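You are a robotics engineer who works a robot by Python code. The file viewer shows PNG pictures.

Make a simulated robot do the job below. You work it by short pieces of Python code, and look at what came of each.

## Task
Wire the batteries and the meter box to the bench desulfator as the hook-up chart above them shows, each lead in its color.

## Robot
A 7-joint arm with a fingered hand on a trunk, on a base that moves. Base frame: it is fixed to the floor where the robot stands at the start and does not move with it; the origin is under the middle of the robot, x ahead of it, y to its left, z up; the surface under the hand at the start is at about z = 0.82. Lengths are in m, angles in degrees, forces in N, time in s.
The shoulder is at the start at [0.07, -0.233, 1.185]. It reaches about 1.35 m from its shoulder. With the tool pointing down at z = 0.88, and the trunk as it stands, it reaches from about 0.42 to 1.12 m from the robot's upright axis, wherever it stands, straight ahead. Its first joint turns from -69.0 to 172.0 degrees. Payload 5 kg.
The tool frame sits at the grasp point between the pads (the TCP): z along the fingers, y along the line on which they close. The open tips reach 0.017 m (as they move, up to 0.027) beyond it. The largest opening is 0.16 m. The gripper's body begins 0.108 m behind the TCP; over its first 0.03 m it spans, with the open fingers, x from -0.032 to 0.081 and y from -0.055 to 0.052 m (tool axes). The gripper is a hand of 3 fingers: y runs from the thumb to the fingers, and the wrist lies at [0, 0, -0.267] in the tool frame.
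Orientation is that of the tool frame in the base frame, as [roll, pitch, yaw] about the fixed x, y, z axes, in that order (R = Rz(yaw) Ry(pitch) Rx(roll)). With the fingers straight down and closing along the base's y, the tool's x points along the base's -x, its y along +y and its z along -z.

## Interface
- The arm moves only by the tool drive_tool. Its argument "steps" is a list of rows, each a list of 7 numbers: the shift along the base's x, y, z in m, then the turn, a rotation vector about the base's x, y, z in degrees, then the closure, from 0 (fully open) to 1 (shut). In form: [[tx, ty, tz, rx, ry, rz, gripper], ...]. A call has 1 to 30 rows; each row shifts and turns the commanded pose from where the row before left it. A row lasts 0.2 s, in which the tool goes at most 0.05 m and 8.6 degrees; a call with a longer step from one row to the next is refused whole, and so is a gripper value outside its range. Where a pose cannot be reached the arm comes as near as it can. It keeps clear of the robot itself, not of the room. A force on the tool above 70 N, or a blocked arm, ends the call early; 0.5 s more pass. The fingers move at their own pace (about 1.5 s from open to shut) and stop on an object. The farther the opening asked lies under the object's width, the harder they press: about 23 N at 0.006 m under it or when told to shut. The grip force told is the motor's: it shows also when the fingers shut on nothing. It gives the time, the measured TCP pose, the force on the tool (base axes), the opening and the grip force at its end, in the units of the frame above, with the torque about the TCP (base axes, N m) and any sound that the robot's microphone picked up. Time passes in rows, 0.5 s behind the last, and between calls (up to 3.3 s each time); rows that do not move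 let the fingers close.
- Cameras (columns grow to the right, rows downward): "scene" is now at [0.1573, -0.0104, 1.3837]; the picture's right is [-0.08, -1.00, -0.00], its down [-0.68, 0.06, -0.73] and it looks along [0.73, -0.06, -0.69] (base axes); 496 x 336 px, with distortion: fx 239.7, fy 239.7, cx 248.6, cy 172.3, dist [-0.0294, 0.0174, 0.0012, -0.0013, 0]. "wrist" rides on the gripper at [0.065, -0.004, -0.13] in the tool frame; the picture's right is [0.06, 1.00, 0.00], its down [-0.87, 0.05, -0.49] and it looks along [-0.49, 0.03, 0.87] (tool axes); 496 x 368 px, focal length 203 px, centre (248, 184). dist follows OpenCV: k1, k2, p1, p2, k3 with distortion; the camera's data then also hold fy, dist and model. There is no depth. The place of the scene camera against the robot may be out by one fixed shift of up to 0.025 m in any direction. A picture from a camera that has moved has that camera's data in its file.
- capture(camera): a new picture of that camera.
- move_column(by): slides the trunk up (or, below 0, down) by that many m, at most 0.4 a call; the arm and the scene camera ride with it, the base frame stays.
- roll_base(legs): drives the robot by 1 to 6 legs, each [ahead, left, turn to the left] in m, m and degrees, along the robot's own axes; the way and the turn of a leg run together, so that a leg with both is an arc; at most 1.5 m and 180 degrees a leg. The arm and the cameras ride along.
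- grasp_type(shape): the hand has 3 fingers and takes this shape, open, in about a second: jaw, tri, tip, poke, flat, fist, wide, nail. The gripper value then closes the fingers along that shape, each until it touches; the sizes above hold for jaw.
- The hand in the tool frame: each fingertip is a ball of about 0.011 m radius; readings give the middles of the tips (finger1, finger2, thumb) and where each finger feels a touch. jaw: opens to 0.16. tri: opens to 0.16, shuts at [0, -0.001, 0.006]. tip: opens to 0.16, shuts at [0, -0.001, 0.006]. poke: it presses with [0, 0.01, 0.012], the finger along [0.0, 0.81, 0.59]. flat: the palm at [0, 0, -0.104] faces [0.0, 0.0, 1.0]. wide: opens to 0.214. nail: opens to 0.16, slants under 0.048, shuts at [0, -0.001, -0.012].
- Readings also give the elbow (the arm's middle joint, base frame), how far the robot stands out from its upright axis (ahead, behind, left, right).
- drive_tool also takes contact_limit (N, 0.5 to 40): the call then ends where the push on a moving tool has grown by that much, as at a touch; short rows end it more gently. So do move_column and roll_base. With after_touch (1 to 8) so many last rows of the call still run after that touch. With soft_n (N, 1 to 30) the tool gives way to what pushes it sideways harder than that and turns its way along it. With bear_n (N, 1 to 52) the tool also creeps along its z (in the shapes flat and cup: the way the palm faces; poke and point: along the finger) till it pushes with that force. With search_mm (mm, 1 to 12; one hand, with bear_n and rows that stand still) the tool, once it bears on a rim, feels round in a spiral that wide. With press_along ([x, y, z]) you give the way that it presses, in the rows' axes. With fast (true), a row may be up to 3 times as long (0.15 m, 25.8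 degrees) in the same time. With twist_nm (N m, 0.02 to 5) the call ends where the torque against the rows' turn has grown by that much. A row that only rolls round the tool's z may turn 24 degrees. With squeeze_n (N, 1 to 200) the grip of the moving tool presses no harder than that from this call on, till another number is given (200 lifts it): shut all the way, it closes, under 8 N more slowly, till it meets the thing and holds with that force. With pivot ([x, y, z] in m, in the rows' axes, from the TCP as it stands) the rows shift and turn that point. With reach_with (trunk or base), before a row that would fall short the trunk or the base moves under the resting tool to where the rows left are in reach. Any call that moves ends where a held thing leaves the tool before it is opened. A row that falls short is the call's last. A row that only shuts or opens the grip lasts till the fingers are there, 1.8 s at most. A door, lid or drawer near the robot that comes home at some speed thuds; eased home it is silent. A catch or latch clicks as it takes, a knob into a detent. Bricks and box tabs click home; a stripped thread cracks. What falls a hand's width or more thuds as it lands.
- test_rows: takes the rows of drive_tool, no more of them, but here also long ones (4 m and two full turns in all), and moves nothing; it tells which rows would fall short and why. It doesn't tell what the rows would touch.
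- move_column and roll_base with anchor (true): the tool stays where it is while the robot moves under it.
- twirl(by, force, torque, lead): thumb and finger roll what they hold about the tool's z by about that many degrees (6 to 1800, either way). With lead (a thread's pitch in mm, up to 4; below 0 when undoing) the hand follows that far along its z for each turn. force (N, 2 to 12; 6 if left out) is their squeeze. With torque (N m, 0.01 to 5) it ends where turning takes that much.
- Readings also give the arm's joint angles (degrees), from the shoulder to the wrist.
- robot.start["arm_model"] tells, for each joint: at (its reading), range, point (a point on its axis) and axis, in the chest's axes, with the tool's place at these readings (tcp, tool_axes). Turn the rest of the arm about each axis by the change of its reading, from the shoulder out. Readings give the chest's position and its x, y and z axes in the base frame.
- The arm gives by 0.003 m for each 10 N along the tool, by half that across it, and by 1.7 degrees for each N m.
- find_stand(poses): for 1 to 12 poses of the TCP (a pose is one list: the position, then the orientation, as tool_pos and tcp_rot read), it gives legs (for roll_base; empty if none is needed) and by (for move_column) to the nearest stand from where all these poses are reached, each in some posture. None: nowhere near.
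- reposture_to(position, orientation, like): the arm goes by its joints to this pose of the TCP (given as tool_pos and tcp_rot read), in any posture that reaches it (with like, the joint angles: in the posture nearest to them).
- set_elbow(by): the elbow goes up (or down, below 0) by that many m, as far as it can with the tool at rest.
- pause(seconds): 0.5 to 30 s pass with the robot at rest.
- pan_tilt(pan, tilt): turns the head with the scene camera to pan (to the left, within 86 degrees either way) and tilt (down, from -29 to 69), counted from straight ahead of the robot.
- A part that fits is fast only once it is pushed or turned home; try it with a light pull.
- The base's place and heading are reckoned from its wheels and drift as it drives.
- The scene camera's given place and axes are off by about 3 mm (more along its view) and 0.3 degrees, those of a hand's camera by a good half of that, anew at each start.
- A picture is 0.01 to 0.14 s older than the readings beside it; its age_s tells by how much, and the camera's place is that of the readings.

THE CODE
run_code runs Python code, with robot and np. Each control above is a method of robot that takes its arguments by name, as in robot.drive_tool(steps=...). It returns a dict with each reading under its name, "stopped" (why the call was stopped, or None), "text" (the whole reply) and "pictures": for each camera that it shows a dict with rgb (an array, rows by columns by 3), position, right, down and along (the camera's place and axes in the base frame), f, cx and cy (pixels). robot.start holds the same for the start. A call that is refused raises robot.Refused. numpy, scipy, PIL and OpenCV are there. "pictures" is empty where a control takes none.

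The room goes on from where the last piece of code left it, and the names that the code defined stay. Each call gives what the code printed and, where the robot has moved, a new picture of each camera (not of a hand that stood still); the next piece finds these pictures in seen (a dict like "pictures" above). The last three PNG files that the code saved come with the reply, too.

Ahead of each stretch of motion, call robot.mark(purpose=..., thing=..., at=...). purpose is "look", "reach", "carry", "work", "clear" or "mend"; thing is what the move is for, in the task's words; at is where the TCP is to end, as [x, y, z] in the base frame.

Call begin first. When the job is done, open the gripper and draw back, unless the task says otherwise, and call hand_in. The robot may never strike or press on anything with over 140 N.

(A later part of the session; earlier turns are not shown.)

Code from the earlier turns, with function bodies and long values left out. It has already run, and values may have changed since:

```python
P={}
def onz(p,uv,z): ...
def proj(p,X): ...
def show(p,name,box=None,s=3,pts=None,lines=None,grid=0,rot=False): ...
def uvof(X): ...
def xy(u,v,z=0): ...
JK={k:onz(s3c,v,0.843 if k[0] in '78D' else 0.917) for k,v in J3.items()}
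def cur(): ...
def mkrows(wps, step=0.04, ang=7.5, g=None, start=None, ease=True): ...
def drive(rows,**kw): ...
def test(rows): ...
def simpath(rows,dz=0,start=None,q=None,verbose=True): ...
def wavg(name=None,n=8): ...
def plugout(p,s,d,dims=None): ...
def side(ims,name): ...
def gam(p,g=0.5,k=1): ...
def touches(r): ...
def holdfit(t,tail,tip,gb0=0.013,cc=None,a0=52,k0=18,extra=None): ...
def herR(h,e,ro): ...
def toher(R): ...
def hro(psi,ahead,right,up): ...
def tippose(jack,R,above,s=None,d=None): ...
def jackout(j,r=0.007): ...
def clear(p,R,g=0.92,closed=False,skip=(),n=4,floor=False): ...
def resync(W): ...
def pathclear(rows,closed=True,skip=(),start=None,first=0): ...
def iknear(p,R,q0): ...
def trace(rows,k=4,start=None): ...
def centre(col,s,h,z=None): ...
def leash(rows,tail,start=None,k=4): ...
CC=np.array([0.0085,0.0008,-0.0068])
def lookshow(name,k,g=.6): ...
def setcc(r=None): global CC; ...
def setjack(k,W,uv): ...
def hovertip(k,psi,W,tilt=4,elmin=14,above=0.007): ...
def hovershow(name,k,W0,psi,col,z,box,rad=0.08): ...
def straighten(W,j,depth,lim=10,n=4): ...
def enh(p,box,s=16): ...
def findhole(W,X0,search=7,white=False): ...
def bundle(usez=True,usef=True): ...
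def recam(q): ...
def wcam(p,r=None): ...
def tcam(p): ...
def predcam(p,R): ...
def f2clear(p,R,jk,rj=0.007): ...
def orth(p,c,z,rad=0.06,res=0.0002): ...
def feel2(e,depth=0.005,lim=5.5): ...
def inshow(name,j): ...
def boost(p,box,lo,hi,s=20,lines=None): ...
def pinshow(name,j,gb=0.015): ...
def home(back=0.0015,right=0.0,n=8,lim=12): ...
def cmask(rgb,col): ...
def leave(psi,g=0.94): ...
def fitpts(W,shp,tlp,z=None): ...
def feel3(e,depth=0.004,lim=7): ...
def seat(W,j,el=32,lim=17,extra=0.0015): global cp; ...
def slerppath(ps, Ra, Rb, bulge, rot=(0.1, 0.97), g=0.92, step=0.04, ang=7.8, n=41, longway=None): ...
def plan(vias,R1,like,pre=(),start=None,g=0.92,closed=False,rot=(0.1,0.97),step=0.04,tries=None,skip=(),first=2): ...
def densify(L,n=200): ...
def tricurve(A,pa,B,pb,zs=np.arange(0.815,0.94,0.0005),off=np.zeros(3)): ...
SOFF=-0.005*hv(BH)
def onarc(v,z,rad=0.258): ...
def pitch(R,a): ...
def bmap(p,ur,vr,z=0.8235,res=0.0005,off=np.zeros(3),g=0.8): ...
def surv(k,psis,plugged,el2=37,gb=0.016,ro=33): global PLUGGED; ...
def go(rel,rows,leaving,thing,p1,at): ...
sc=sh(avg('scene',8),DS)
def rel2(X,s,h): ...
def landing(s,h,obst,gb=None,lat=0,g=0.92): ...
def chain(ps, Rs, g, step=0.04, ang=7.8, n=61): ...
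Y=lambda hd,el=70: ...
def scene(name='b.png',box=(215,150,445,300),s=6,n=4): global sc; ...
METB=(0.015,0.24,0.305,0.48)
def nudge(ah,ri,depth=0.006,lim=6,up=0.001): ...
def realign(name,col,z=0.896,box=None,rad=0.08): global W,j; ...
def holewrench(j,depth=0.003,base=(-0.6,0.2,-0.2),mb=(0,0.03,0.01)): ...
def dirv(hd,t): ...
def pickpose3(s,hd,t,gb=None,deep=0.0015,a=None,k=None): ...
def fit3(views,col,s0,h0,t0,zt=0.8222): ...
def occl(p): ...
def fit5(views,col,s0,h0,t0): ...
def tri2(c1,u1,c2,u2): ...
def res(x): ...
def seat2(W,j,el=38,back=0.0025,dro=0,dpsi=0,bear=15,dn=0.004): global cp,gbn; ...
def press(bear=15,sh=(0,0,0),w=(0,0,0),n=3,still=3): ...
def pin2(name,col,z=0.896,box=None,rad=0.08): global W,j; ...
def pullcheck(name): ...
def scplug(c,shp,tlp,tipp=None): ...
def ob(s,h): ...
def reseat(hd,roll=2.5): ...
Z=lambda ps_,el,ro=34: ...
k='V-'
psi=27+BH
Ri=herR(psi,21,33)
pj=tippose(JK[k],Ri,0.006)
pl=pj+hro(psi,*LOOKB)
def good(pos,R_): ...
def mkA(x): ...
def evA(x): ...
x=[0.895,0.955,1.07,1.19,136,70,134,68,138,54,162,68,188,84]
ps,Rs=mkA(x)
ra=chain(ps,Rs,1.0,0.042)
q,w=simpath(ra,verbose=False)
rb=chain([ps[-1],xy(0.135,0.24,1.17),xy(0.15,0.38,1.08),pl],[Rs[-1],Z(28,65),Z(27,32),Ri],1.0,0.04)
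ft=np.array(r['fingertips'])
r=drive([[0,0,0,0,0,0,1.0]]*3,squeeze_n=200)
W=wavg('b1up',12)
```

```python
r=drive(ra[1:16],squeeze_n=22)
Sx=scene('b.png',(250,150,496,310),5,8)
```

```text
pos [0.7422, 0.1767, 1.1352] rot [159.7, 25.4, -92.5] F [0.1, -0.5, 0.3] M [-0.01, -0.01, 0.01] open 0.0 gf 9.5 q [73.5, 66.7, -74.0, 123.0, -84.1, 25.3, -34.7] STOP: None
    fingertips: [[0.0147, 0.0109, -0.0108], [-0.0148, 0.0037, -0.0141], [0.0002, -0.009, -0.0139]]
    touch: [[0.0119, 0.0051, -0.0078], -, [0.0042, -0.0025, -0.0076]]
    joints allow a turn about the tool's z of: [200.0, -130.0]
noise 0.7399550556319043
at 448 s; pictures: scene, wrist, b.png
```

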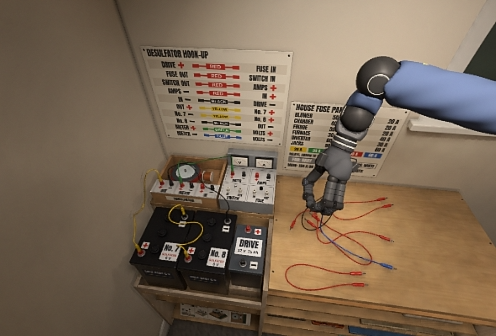

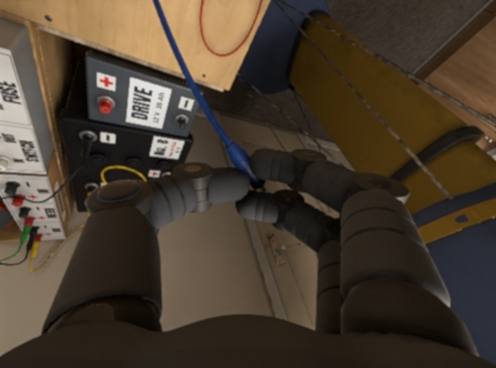

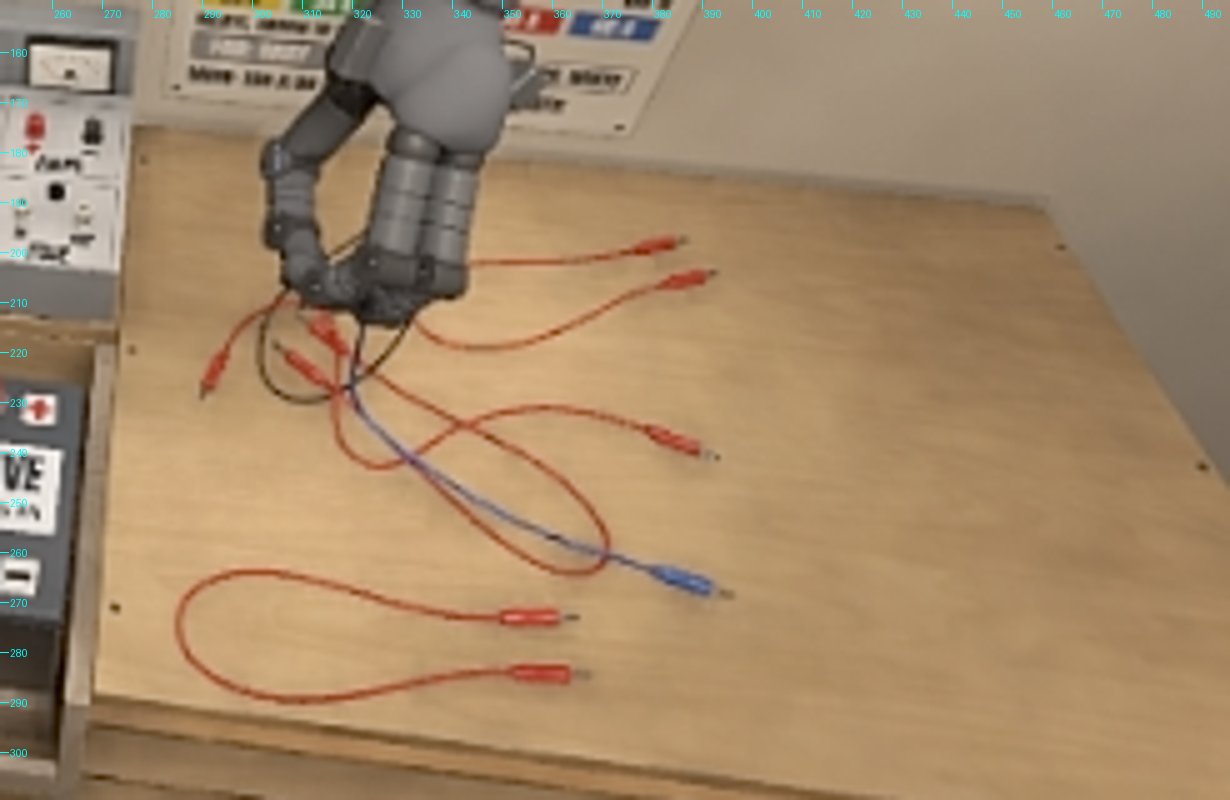

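```python
test(ra[16:]+rb)
r=drive(ra[16:]);print(uvof(r['tool_pos']))
Sx=scene('b.png',(200,130,420,310),5,8)
```

```text
21 every row is in reach
fingertips at the last pose, as now bent (base frame): [[1.152, 0.267, 1.024], [1.139, 0.288, 1.005], [1.146, 0.291, 1.023]]
pos [0.8192, 0.3552, 1.2208] rot [176.6, 5.2, -47.2] F [0.4, 0.5, -0.1] M [-0.04, -0.01, -0.03] open 0.0 gf 10.5 q [118.3, 32.9, -113.8, 124.8, -69.0, 20.8, -43.1] STOP: None
    fingertips: [[0.0147, 0.0109, -0.0108], [-0.0145, 0.003, -0.0153], [0.0002, -0.009, -0.0139]]
    touch: [[0.0106, 0.0049, -0.0063], -, [0.0036, -0.0018, -0.0079]]
    joints allow a turn about the tool's z of: [210.0, -130.0]
[0.1088 0.1258 1.2208]
noise 1.0969578538183977
at 450 s; pictures: scene, wrist, b.png
```

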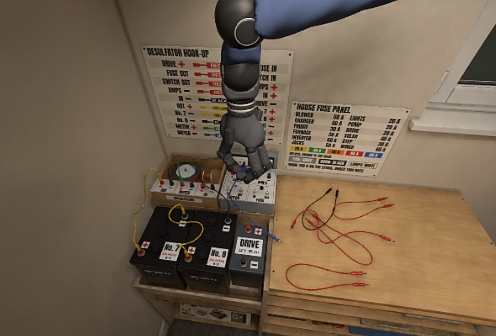

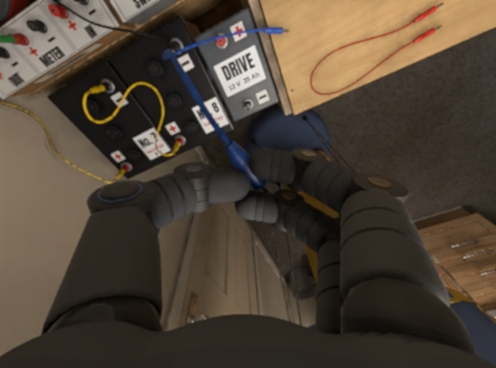

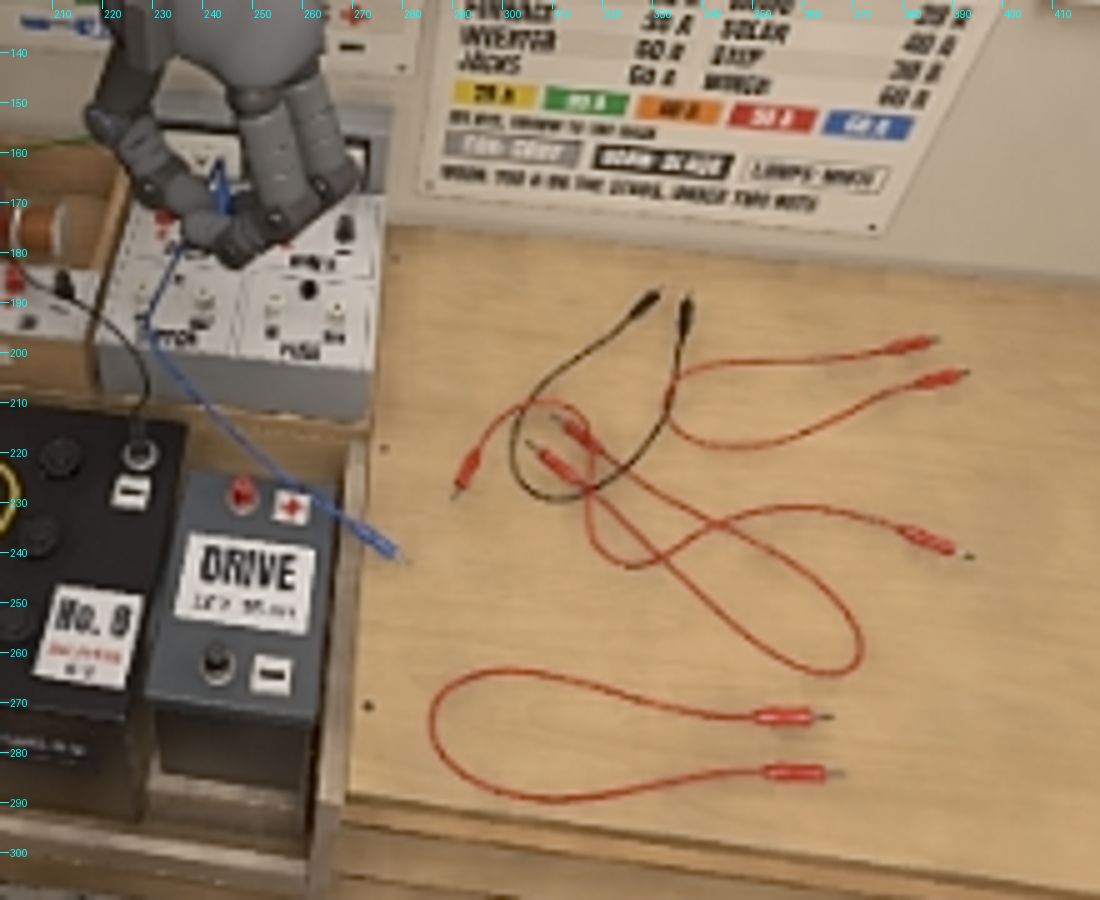

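```python
print(uvof(onz(sc,(281,241.5),0.8225)+SOFF))
W=wavg('b1mid',8);setcc();HS,HD=holdfit(tcam(W),np.array([228.7,145.0]),None,gb0=.015,extra=np.array([256.7,181.0]),a0=70,k0=33)
a_=np.degrees(np.arccos(HD[2]));kk=np.degrees(np.arctan2(HD[1],-HD[0]));Ri=herR(psi,90-a_+3,kk);pj=tippose(JK[k],Ri,0.006)
def predpx(pos,R_,X):
    t=tcam(W);return proj(t,R_.T@(X-pos))
for off in[(-0.05,0.01,0.035),(-0.06,0.0,0.03),(-0.06,-0.01,0.03),(-0.04,0.0,0.02)]:
    print(off,predpx(pj+hro(psi,*off),Ri,JK[k]),clear(pj+hro(psi,*off),Ri,closed=True,n=2))
side([show(gam(W,.6),None,(200,90,330,220),5,grid=10)],'a.png')
```

```text
[-0.0252  0.181   0.8225]
hold [ 0.008   0.0016 -0.0066 68.3328 32.3883  0.0144] res [ 0.8  0.8  0.3 -0.3 -0.1  0.1 -0.3  0.3] tip [-0.0158  0.0168  0.0046]
(-0.05, 0.01, 0.035) [259.1507 176.8889] [('fuse', (0.0353, 'f2p')), ('FUO', (0.0413, 'f2p'))]
(-0.06, 0.0, 0.03) [263.286  164.0126] [('fuse', (0.0325, 'f2p')), ('FUI', (0.0334, 'f2m'))]
(-0.06, -0.01, 0.03) [271.4426 159.9969] [('FUI', (0.032, 'f2p')), ('fuse', (0.035, 'f2p'))]
(-0.04, 0.0, 0.02) [264.4488 172.4384] [('fuse', (0.0205, 'f2p')), ('FUI', (0.0255, 'f2p'))]
at 451 s; pictures: a.png
```

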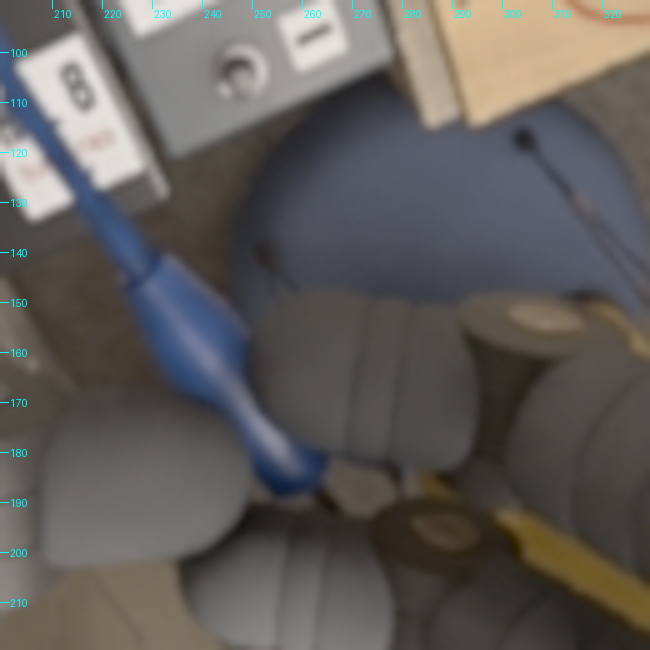

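```python
Rl=herR(psi,42,33);pl=pj+hro(psi,-0.045,0.003,0.04);print(predpx(pl,Rl,JK[k]),uvof(pl),clear(pl,Rl,closed=True,n=2))
p,R=cur()
ps=[p,xy(0.075,0.18,1.15),xy(0.075,0.27,1.09),xy(0.10,0.35,1.035),pl]
rb=chain(ps,[R,Z(14,88),Z(22,68),Z(26,52),Rl],1.0,0.035);q,w=simpath(rb,verbose=False);print(len(rb),np.round(q),w,pathclear(rb,True));test(rb)
ft_=xy(0.0,0.19,0.85)
for x_ in ps:print(round(np.linalg.norm(x_-ft_),3),end=' ')
```

```text
[258.5595 160.3069] [0.142  0.4164 0.9819] [('meters', (0.0569, 'f1d')), ('fuse', (0.0586, 'f2m'))]
13 [  79.   45. -108.  108.  -25.  -49. -118.] (np.float64(6.279478825215879e-16), np.float64(18.5285368973546)) (12, ('meters', (0.0569, 'f1d')))
13 every row is in reach
fingertips at the last pose, as now bent (base frame): [[1.104, 0.274, 0.992], [1.085, 0.294, 0.978], [1.098, 0.298, 0.992]]
0.392 0.309 0.264 0.264 0.298
at 451 s; pictures: scene, wrist
```

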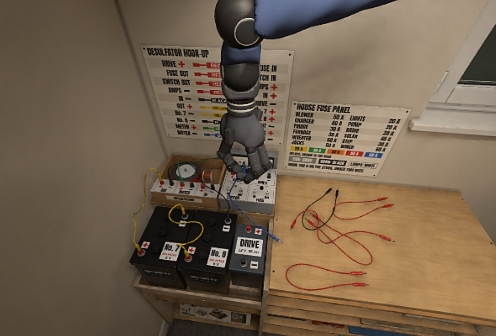

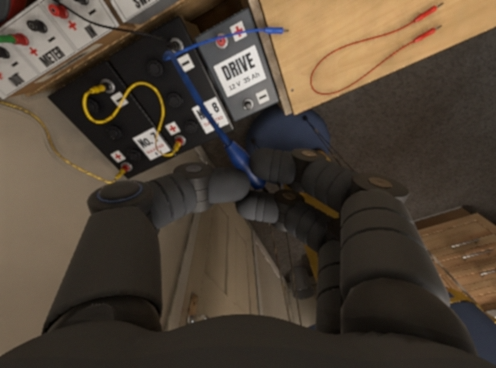

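```python
for el in (42,50):
  for off in[(-0.07,0.0,0.04),(-0.085,0.0,0.04),(-0.075,-0.005,0.03),(-0.06,0.0,0.025)]:
    Rl=herR(psi,el,33);print(el,off,predpx(pj+hro(psi,*off),Rl,JK[k]),clear(pj+hro(psi,*off),Rl,closed=True,n=1))
```

```text
42 (-0.07, 0.0, 0.04) [253.3012 140.9373] [('FUI', (0.0523, 'f2m'))]
42 (-0.085, 0.0, 0.04) [248.9762 130.7125] [('FUI', (0.0513, 'f2m'))]
42 (-0.075, -0.005, 0.03) [252.6866 131.309 ] [('FUI', (0.0418, 'f2m'))]
42 (-0.06, 0.0, 0.025) [251.7007 142.4596] [('FUI', (0.0407, 'f2m'))]
50 (-0.07, 0.0, 0.04) [247.6878 130.9208] [('FUI', (0.0568, 'f2m'))]
50 (-0.085, 0.0, 0.04) [242.7257 119.8317] [('FUI', (0.056, 'f2m'))]
50 (-0.075, -0.005, 0.03) [247.074  121.3965] [('FUI', (0.0465, 'f2m'))]
50 (-0.06, 0.0, 0.025) [246.7614 133.8585] [('FUI', (0.0449, 'f2m'))]
at 451 s; pictures: none, as the robot has not moved
```

```python
Rl=herR(psi,44,33);pl=pj+hro(psi,-0.075,-0.009,0.04);print(predpx(pl,Rl,JK[k]),uvof(pl))
ps=[p,xy(0.075,0.18,1.155),xy(0.08,0.27,1.09),xy(0.11,0.34,1.03),pl]
rb=chain(ps,[R,Z(14,88),Z(22,68),Z(26,52),Rl],1.0,0.035);test(rb)
r=drive(rb)
W=lookshow('b1look',k)
Sx=scene('b.png',(200,130,330,270),7,8)
```

```text
[257.3422 131.077 ] [0.139  0.3842 0.9819]
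12 every row is in reach
fingertips at the last pose, as now bent (base frame): [[1.073, 0.282, 0.992], [1.053, 0.302, 0.979], [1.067, 0.306, 0.992]]
pos [1.0756, 0.3016, 0.9784] rot [-150.6, -36.9, -35.7] F [-1.2, -0.1, 0.2] M [-0.03, 0.04, -0.01] open 0.0 gf 10.3 q [90.9, 40.6, -123.2, 112.6, -27.5, -49.2, -102.9] STOP: None
    fingertips: [[0.0147, 0.0109, -0.0108], [-0.0156, 0.0017, -0.0143], [-0.0002, -0.008, -0.0129]]
    touch: [[0.011, 0.0053, -0.0078], -, [0.0032, -0.0014, -0.0079]]
    joints allow a turn about the tool's z of: [360.0, -80.0]
jack predicted [258.836  131.9702]
noise 0.6902936014117436
at 455 s; pictures: scene, wrist, a.png, b.png
```

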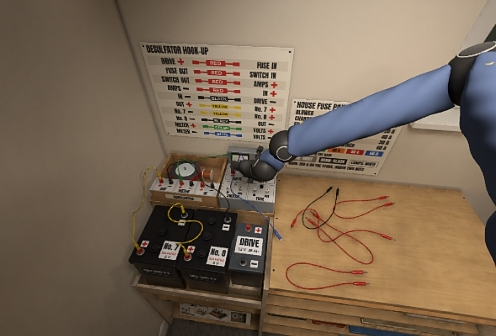

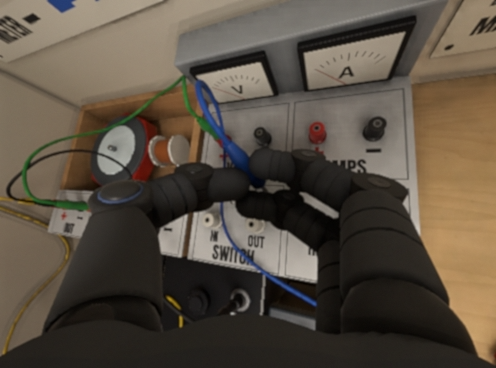

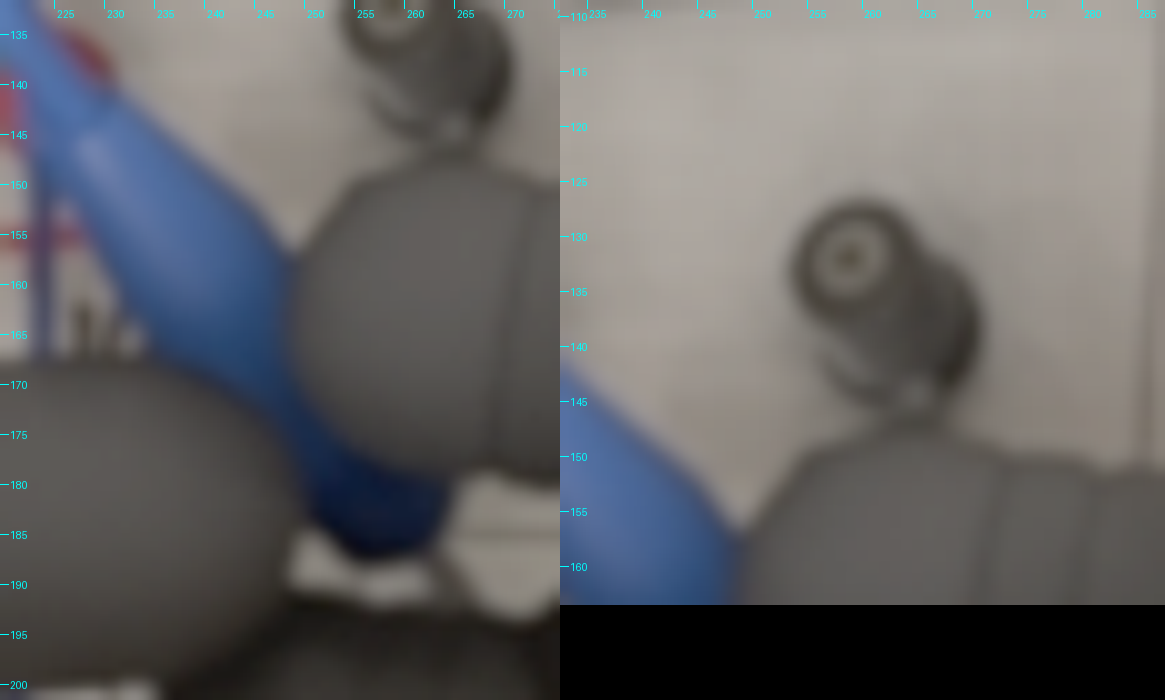

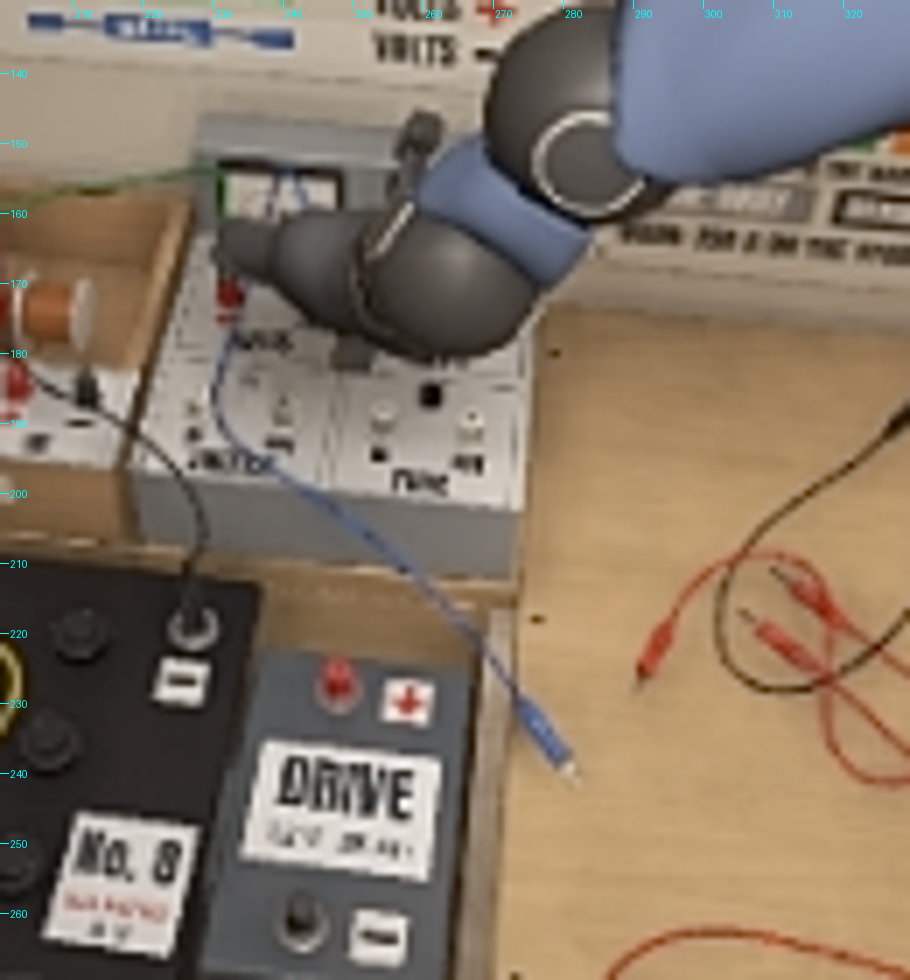

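```python
setcc();HS,HD=holdfit(tcam(W),np.array([228.3,143.8]),None,gb0=.015,extra=np.array([257.3,181.3]),a0=70,k0=33)
setjack(k,W,(259.0,132.0));W0=W
rows,ph,Ri=hovertip(k,psi,W,tilt=4,above=0.006)
rows=mkrows([(ph+hro(psi,-0.02,-0.002,0.018),herR(psi,toher(Ri)[1]+6,toher(Ri)[2])),(ph,Ri)],step=0.02,start=resync(W));print(len(rows),pathclear(rows,True,(k,)));test(rows)
side([show(gam(W,.6),None,(218,130,284,206),10,grid=5,lines=list(plugout(tcam(W),HS,HD)))],'a.png')
```

```text
hold [ 0.0081  0.0019 -0.0069 70.649  33.0132  0.014 ] res [ 1.   0.9  0.4 -0.5 -0.1  0.1 -0.4  0.4] tip [-0.0156  0.0174  0.003 ]
V- moved mm [-0.1 -0.2  0. ]
el 23 [('boxes', (0.0041, 'f2p')), ('fuse', (0.009, 'f2p')), ('A+', (0.0097, 'f1m')), ('V+plug', (0.0107, 'thm'))]
6 (5, ('V+plug', (0.0146, 'thm')))
6 every row is in reach
fingertips at the last pose, as now bent (base frame): [[1.142, 0.281, 0.953], [1.128, 0.301, 0.934], [1.136, 0.305, 0.952]]
at 455 s; pictures: scene, wrist, a.png
```

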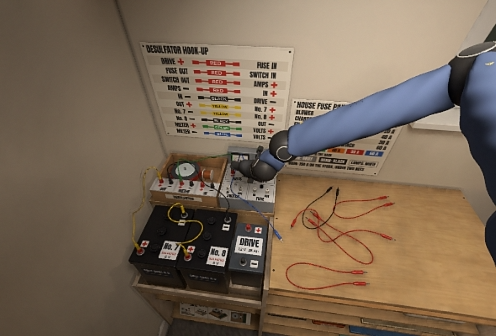

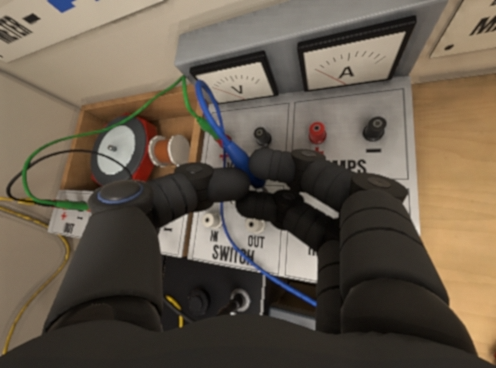

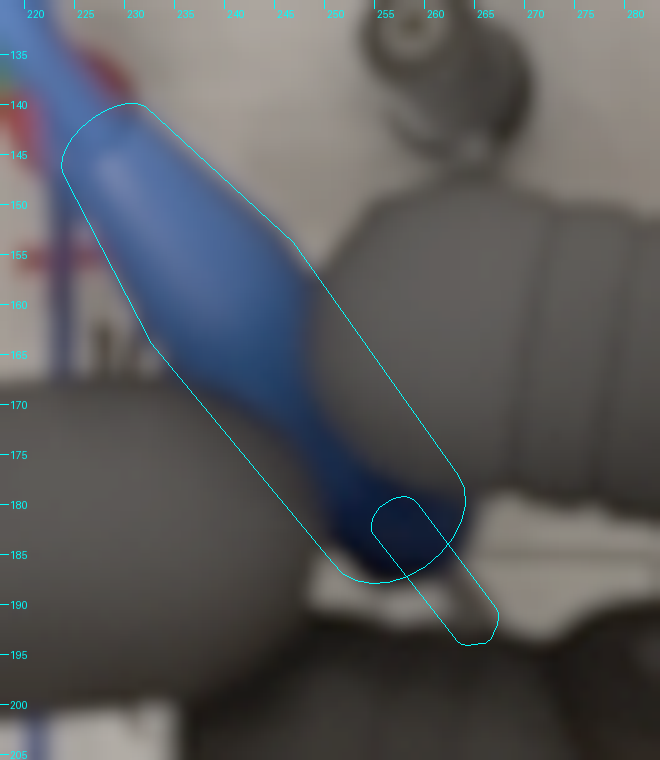

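```python
robot.mark(purpose="carry", thing="blue lead's plug to VOLTS−", at=list(map(float,ph)))
r=drive(rows)
W,j,e=hovershow('b1hov2',k,W0,psi,'blue',0.896,METB,0.11)
```

```text
pos [1.1479, 0.3001, 0.9425] rot [-128.0, -50.5, -51.4] F [-0.4, 0.2, 0.9] M [0.03, 0.02, 0.02] open 0.0 gf 10.3 q [77.9, 38.3, -128.7, 100.6, 29.1, -53.2, -145.6] STOP: None
    fingertips: [[0.0147, 0.0109, -0.0108], [-0.0155, 0.0025, -0.014], [-0.0002, -0.008, -0.0129]]
    touch: [[0.0108, 0.0036, -0.0072], -, [0.0027, -0.0019, -0.0085]]
    joints allow a turn about the tool's z of: [360.0, -40.0]
align mm [-1.08  0.63 -0.  ] ncc 0.95 n 1642
tip->jack ahead 0.3 right -1.8 down 7.3 mm pin lean ahead -3.6 right 0.1 deg
at 457 s; pictures: scene, wrist, a.png
```

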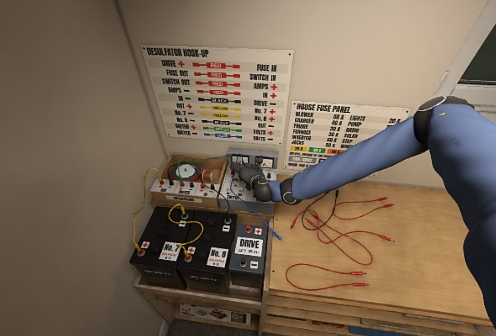

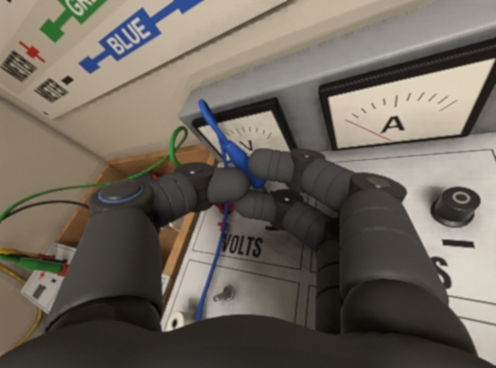

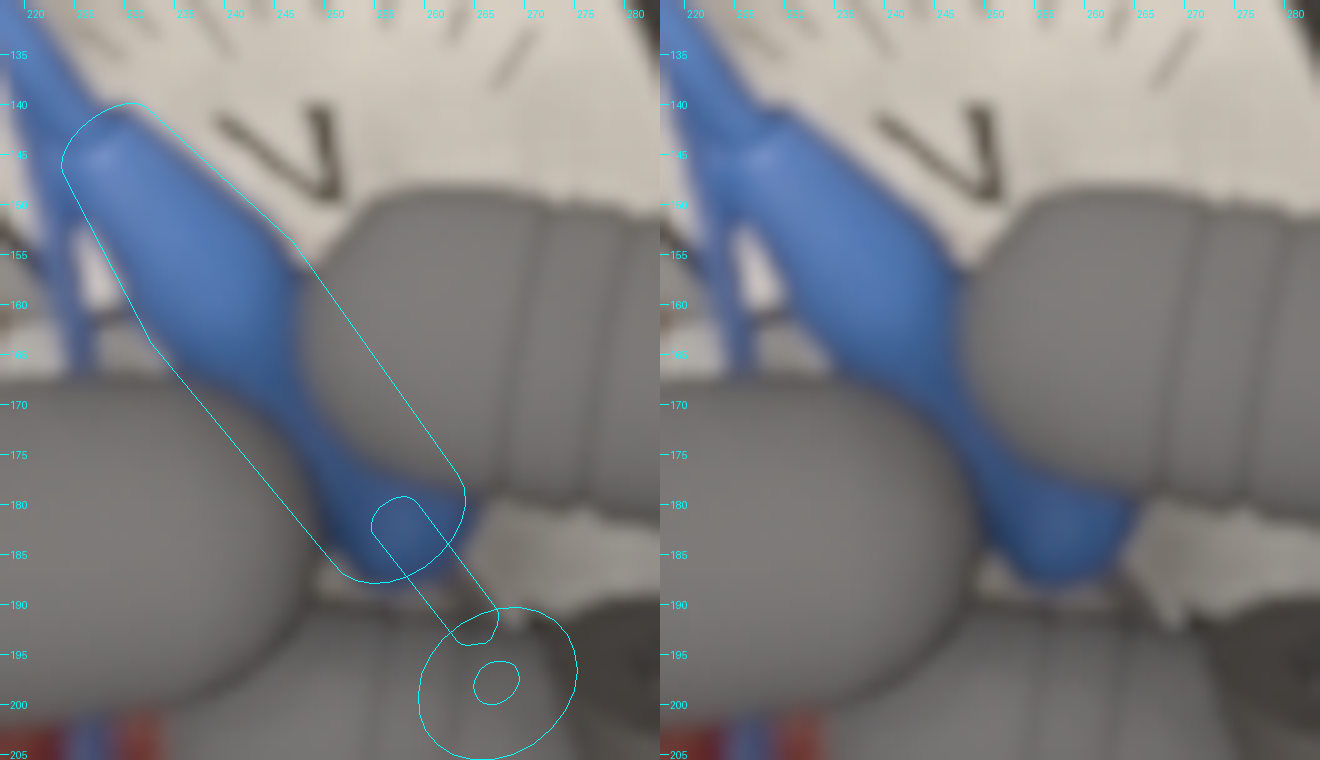

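```python
e2=hro(psi,0.0004,-0.0016,e[2])
robot.mark(purpose="work", thing="press the blue plug into VOLTS−", at=list(map(float,cur()[0]+e-[0,0,0.017])))
r=feel3(e2,0.005,5)
realign('b1in','blue',box=METB,rad=0.11);holewrench(j)
```

```text
pos [1.1485, 0.3021, 0.9375] rot [-128.0, -50.6, -51.1] F [0.3, 0.3, 2.1] M [0.01, 0.01, 0.0] open 0.0 gf 8.7 q [77.5, 37.9, -128.6, 100.1, 29.3, -53.2, -145.7] STOP: stopped in row 6: the force on the tool changed by as much as was asked; the commanded pose now lies on the row's line, as far along as the tool got
    fingertips: [[0.0152, 0.0099, -0.0109], [-0.0155, 0.004, -0.0138], [0.0005, -0.0096, -0.0131]]
    touch: [[0.0105, 0.0035, -0.0065], -, [0.0037, -0.0039, -0.0088]]
    joints allow a turn about the tool's z of: [360.0, -40.0]
    stopped in row 6: the force on the tool changed by as much as was asked; the commanded pose now lies on the row's line, as far along as the tool got
align mm [-0.75  0.78  0.  ] ncc 0.97 n 1900
tip->jack ahead -0.7 right 1.0 down 2.7 mm pin lean ahead -3.6 right 0.1 deg
(np.float64(5.7), 'f2d')
F [0.9 0.1 2.3] M at hole [ 0.027 -0.008 -0.017]
at 459 s; pictures: scene, wrist, a.png
```

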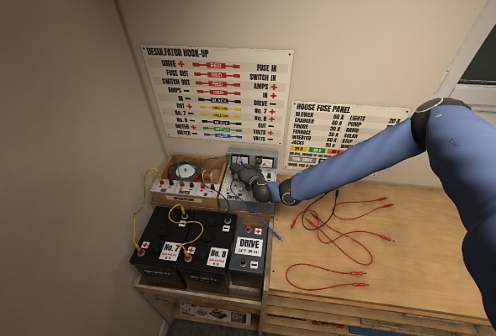

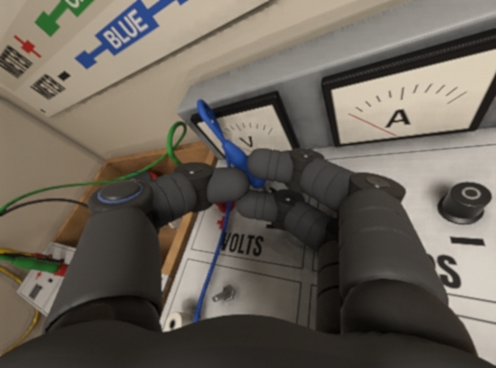

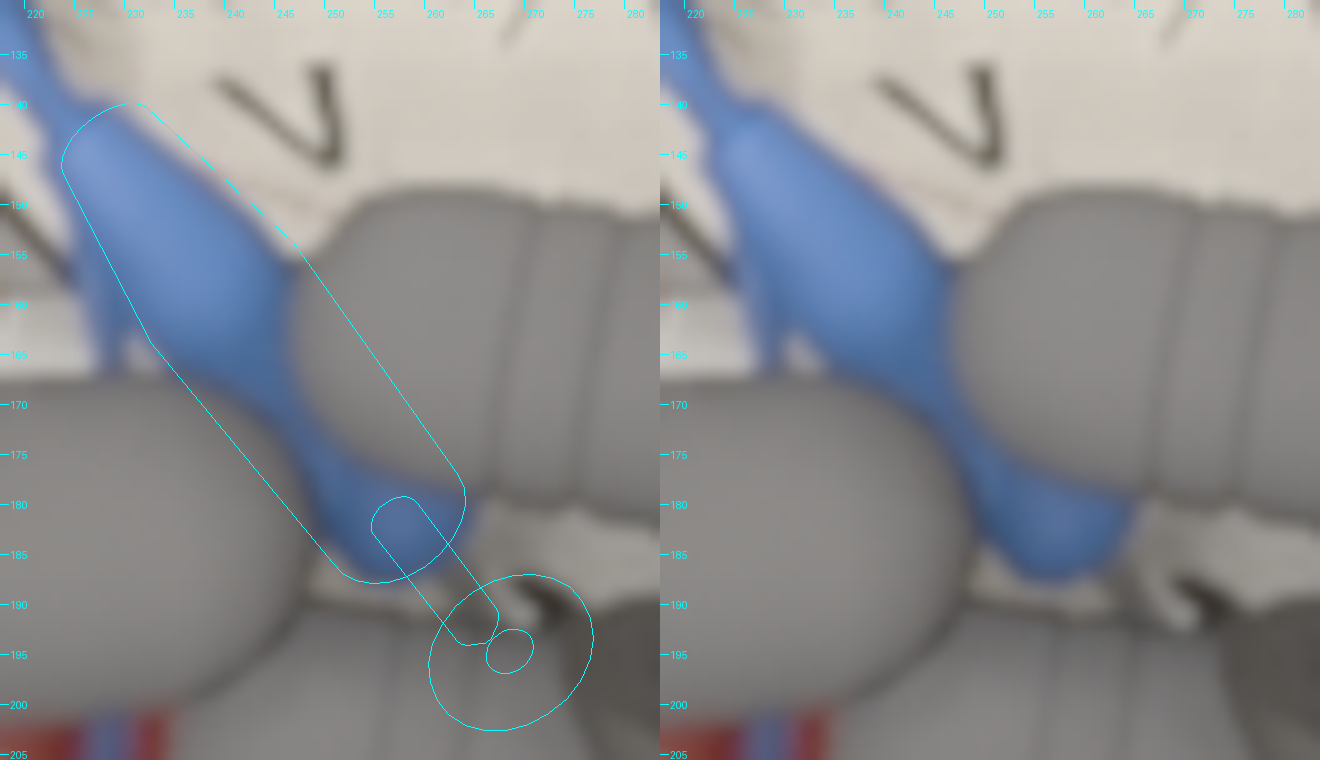

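```python
r=nudge(-0.0008,0.0008,0.007,7,up=0.0)
realign('b1in2','blue',box=METB,rad=0.11);holewrench(j)
```

```text
pos [1.1474, 0.2997, 0.9382] rot [-128.0, -50.6, -51.3] F [1.0, 0.5, 3.5] M [0.01, -0.01, 0.0] open 0.0 gf 8.2 q [77.4, 38.1, -128.7, 100.3, 29.6, -53.2, -145.9] STOP: stopped in row 6: the force on the tool changed by as much as was asked; the commanded pose now lies on the row's line, as far along as the tool got
    fingertips: [[0.0152, 0.0099, -0.0109], [-0.0155, 0.004, -0.0138], [0.0005, -0.0096, -0.0131]]
    touch: [[0.0101, 0.0039, -0.0073], -, [0.0042, -0.0033, -0.0085]]
    joints allow a turn about the tool's z of: [360.0, -40.0]
    stopped in row 6: the force on the tool changed by as much as was asked; the commanded pose now lies on the row's line, as far along as the tool got
align mm [ 0.1  -0.14 -0.01] ncc 0.96 n 1663
tip->jack ahead 1.3 right -0.7 down 2.2 mm pin lean ahead -3.6 right 0.1 deg
(np.float64(6.2), 'f2d')
F [1.6 0.3 3.7] M at hole [ 0.027 -0.008 -0.02 ]
at 461 s; pictures: scene, wrist, a.png
```

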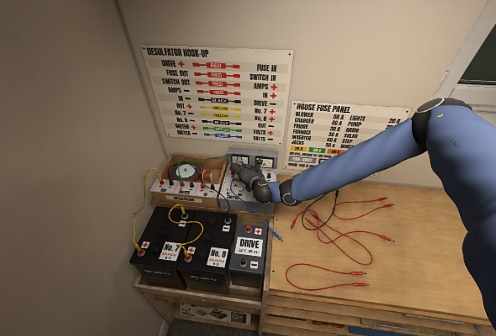

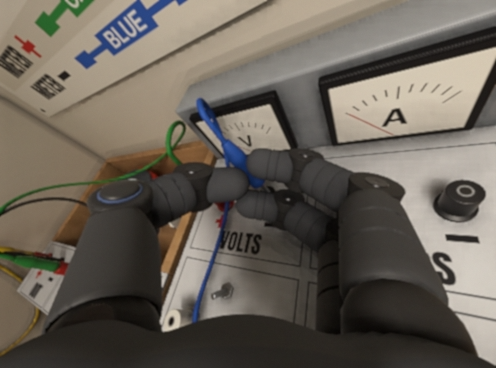

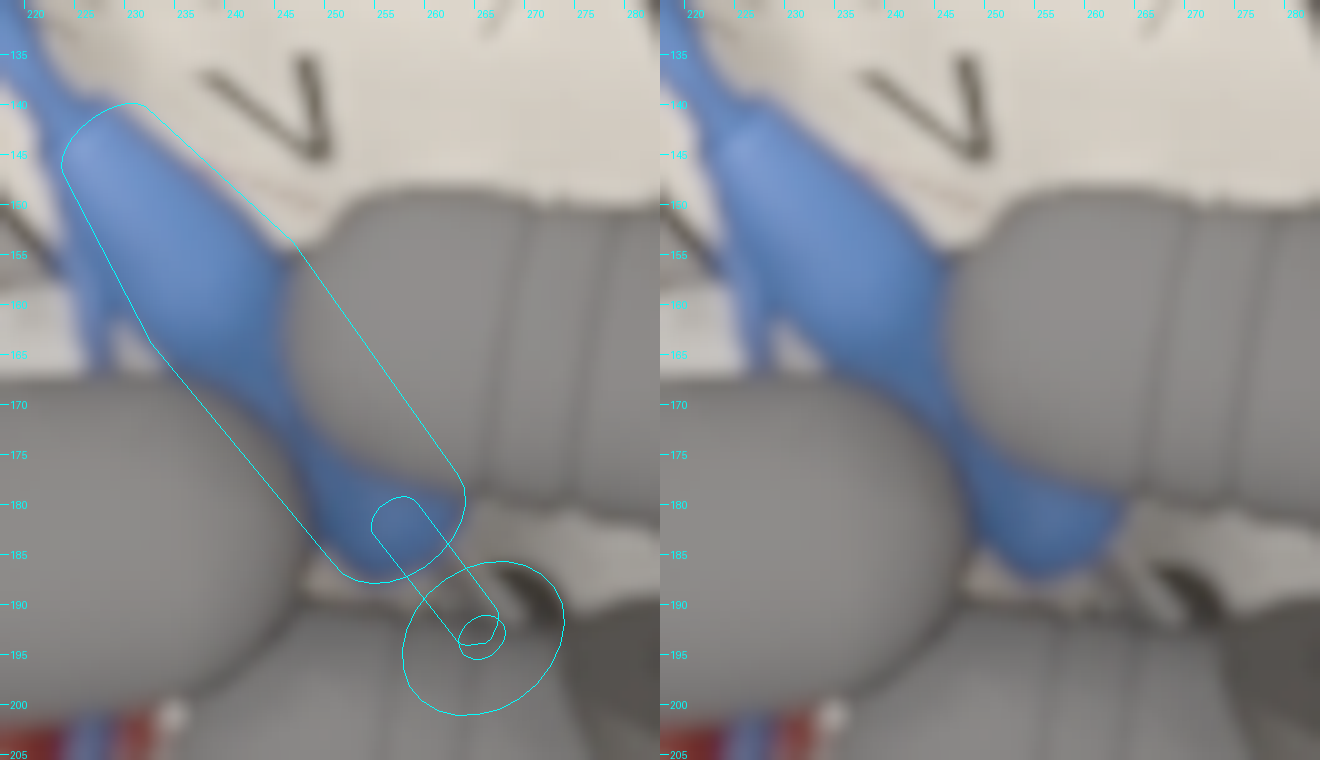

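```python
gbn=0.014;cp=HS-(HS-CC)@HD*HD
z0=W['tp'][2]
ok=press(10,sh=hro(psi,0.0003,-0.0004,0),w=(0,1.0,-3.0),n=3,still=1)
realign('b1in3','blue',box=METB,rad=0.11);holewrench(j)
```

```text
pos [1.1483, 0.3004, 0.9368] rot [-129.3, -49.8, -53.1] F [1.9, 1.1, 7.9] M [-0.06, 0.03, 0.01] open 0.0 gf 8.6 q [76.7, 37.8, -126.4, 100.3, 25.9, -56.3, -143.2] STOP: None
    fingertips: [[0.0146, 0.0087, -0.0112], [-0.0155, 0.004, -0.0138], [0.0005, -0.0096, -0.0131]]
    touch: [[0.0094, 0.0031, -0.0052], -, [0.0043, -0.0021, -0.0075]]
    joints allow a turn about the tool's z of: [360.0, -50.0]
align mm [-0.71  0.33 -0.02] ncc 0.89 n 1944
tip->jack ahead 1.4 right -1.0 down 1.4 mm pin lean ahead -4.7 right -0.3 deg
(np.float64(5.7), 'f2d')
F [2.5 0.9 8.1] M at hole [-0.026  0.026 -0.013]
at 462 s; pictures: scene, wrist, a.png
```

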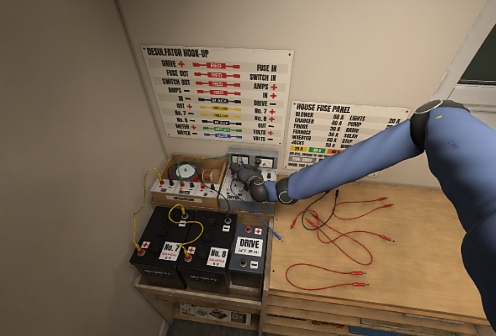

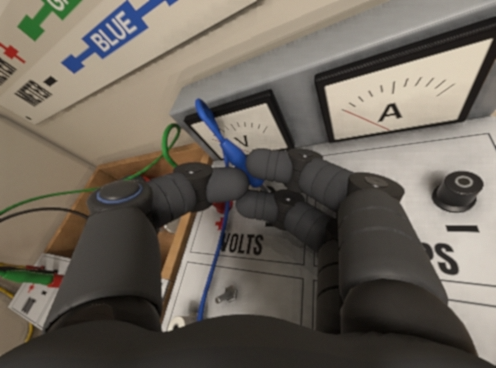

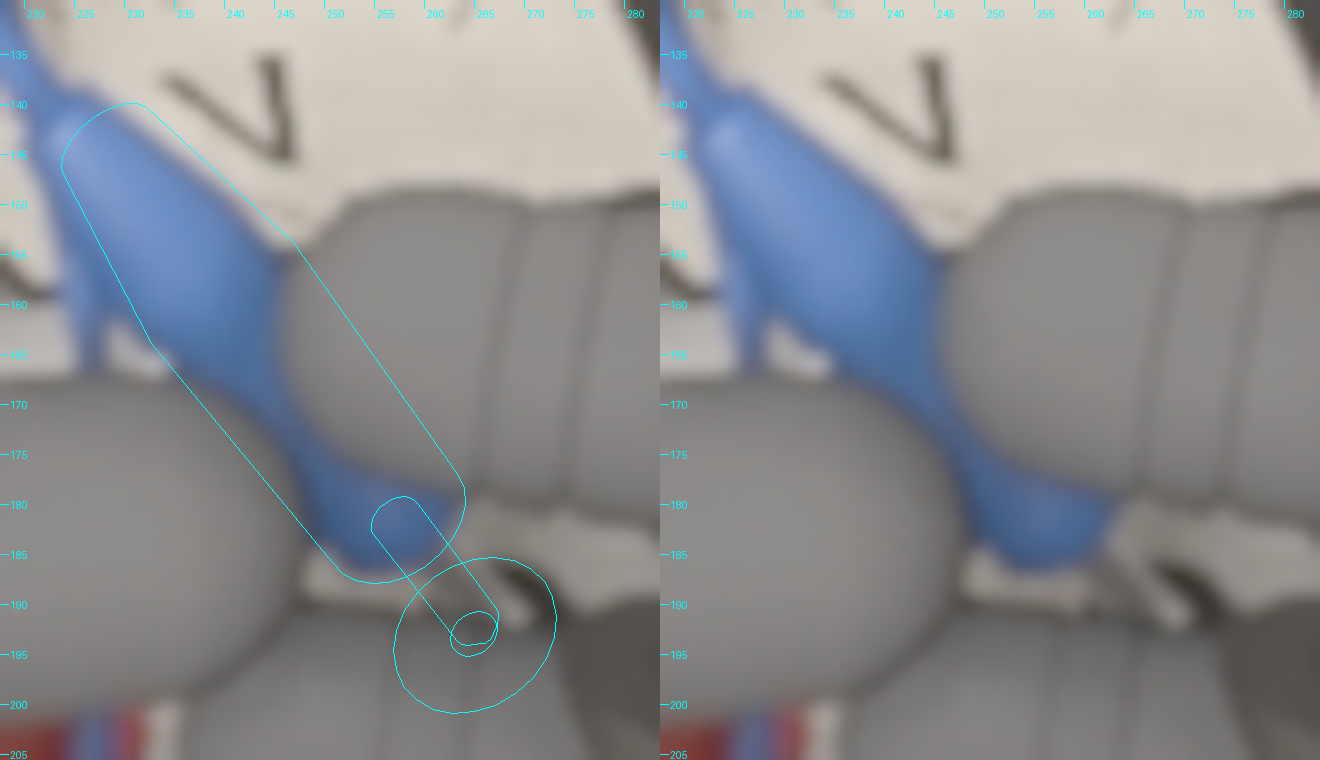

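```python
Wc=W;jc=j.copy()
robot.mark(purpose="mend", thing="blue pin off the rim of VOLTS−", at=list(map(float,cur()[0]+[0,0,0.002])))
r=drive([[0,0,0.003,0,0,0,1.0],[0,0,0.003,0,0,0,1.0]])
realign('b1in4','blue',box=METB,rad=0.11);holewrench(j)
side([show(gam(W,.5),None,(218,130,284,206),10,grid=5,lines=jackout(j)[:2]),show(gam(W,.5),None,(246,172,280,206),20,grid=5)],'a.png')
```

```text
pos [1.1477, 0.2995, 0.9374] rot [-129.6, -49.8, -53.0] F [-0.5, 0.2, -0.3] M [-0.02, -0.02, -0.03] open 0.0 gf 8.6 q [76.8, 38.0, -126.4, 100.7, 25.8, -56.4, -143.3] STOP: None
    fingertips: [[0.0146, 0.0106, -0.0115], [-0.0155, 0.004, -0.0138], [0.0005, -0.0096, -0.0131]]
    touch: [[0.0106, 0.0042, -0.0069], -, [0.0043, -0.0035, -0.0074]]
    joints allow a turn about the tool's z of: [360.0, -50.0]
align mm [-0.49  0.38 -0.  ] ncc 0.97 n 1913
tip->jack ahead 1.4 right -1.0 down 2.3 mm pin lean ahead -4.8 right -0.3 deg
(np.float64(6.5), 'f2d')
F [ 0.1  0.  -0.1] M at hole [-0.021 -0.047 -0.041]
at 463 s; pictures: scene, wrist, a.png
```

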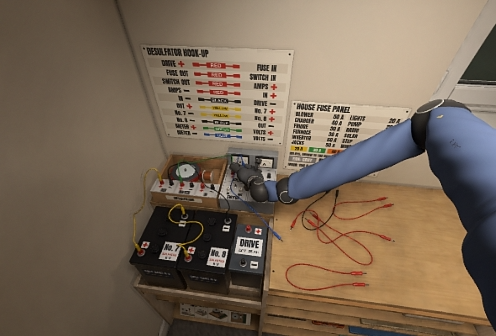

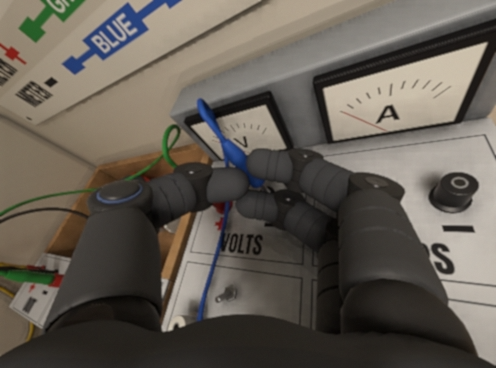

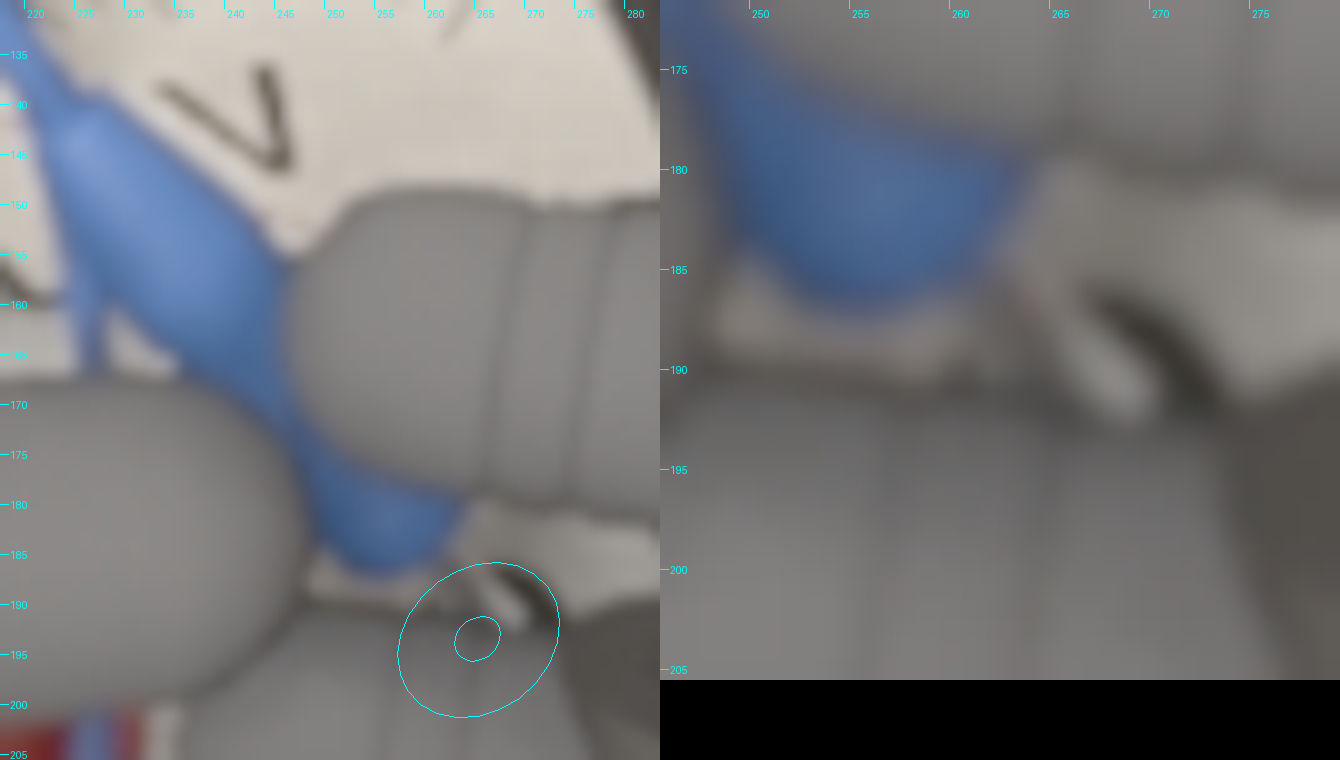

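```python
ims=[]
for nm_,shp in(('g1in',(258.7,182.8)),('g1in3',(257.8,181.3)),('g2in',(257,181.8)),('b1in',(257.5,181.5)),('b1in4',(256.3,180.4))):
    ims.append(show(gam(P[nm_],.45),None,(shp[0]-9,shp[1]-6,shp[0]+22,shp[1]+16),13,grid=5,pts=[shp]))
side(ims[:3],'a.png');side(ims[3:],'b.png')
```

```text
at 463 s; pictures: a.png, b.png
```

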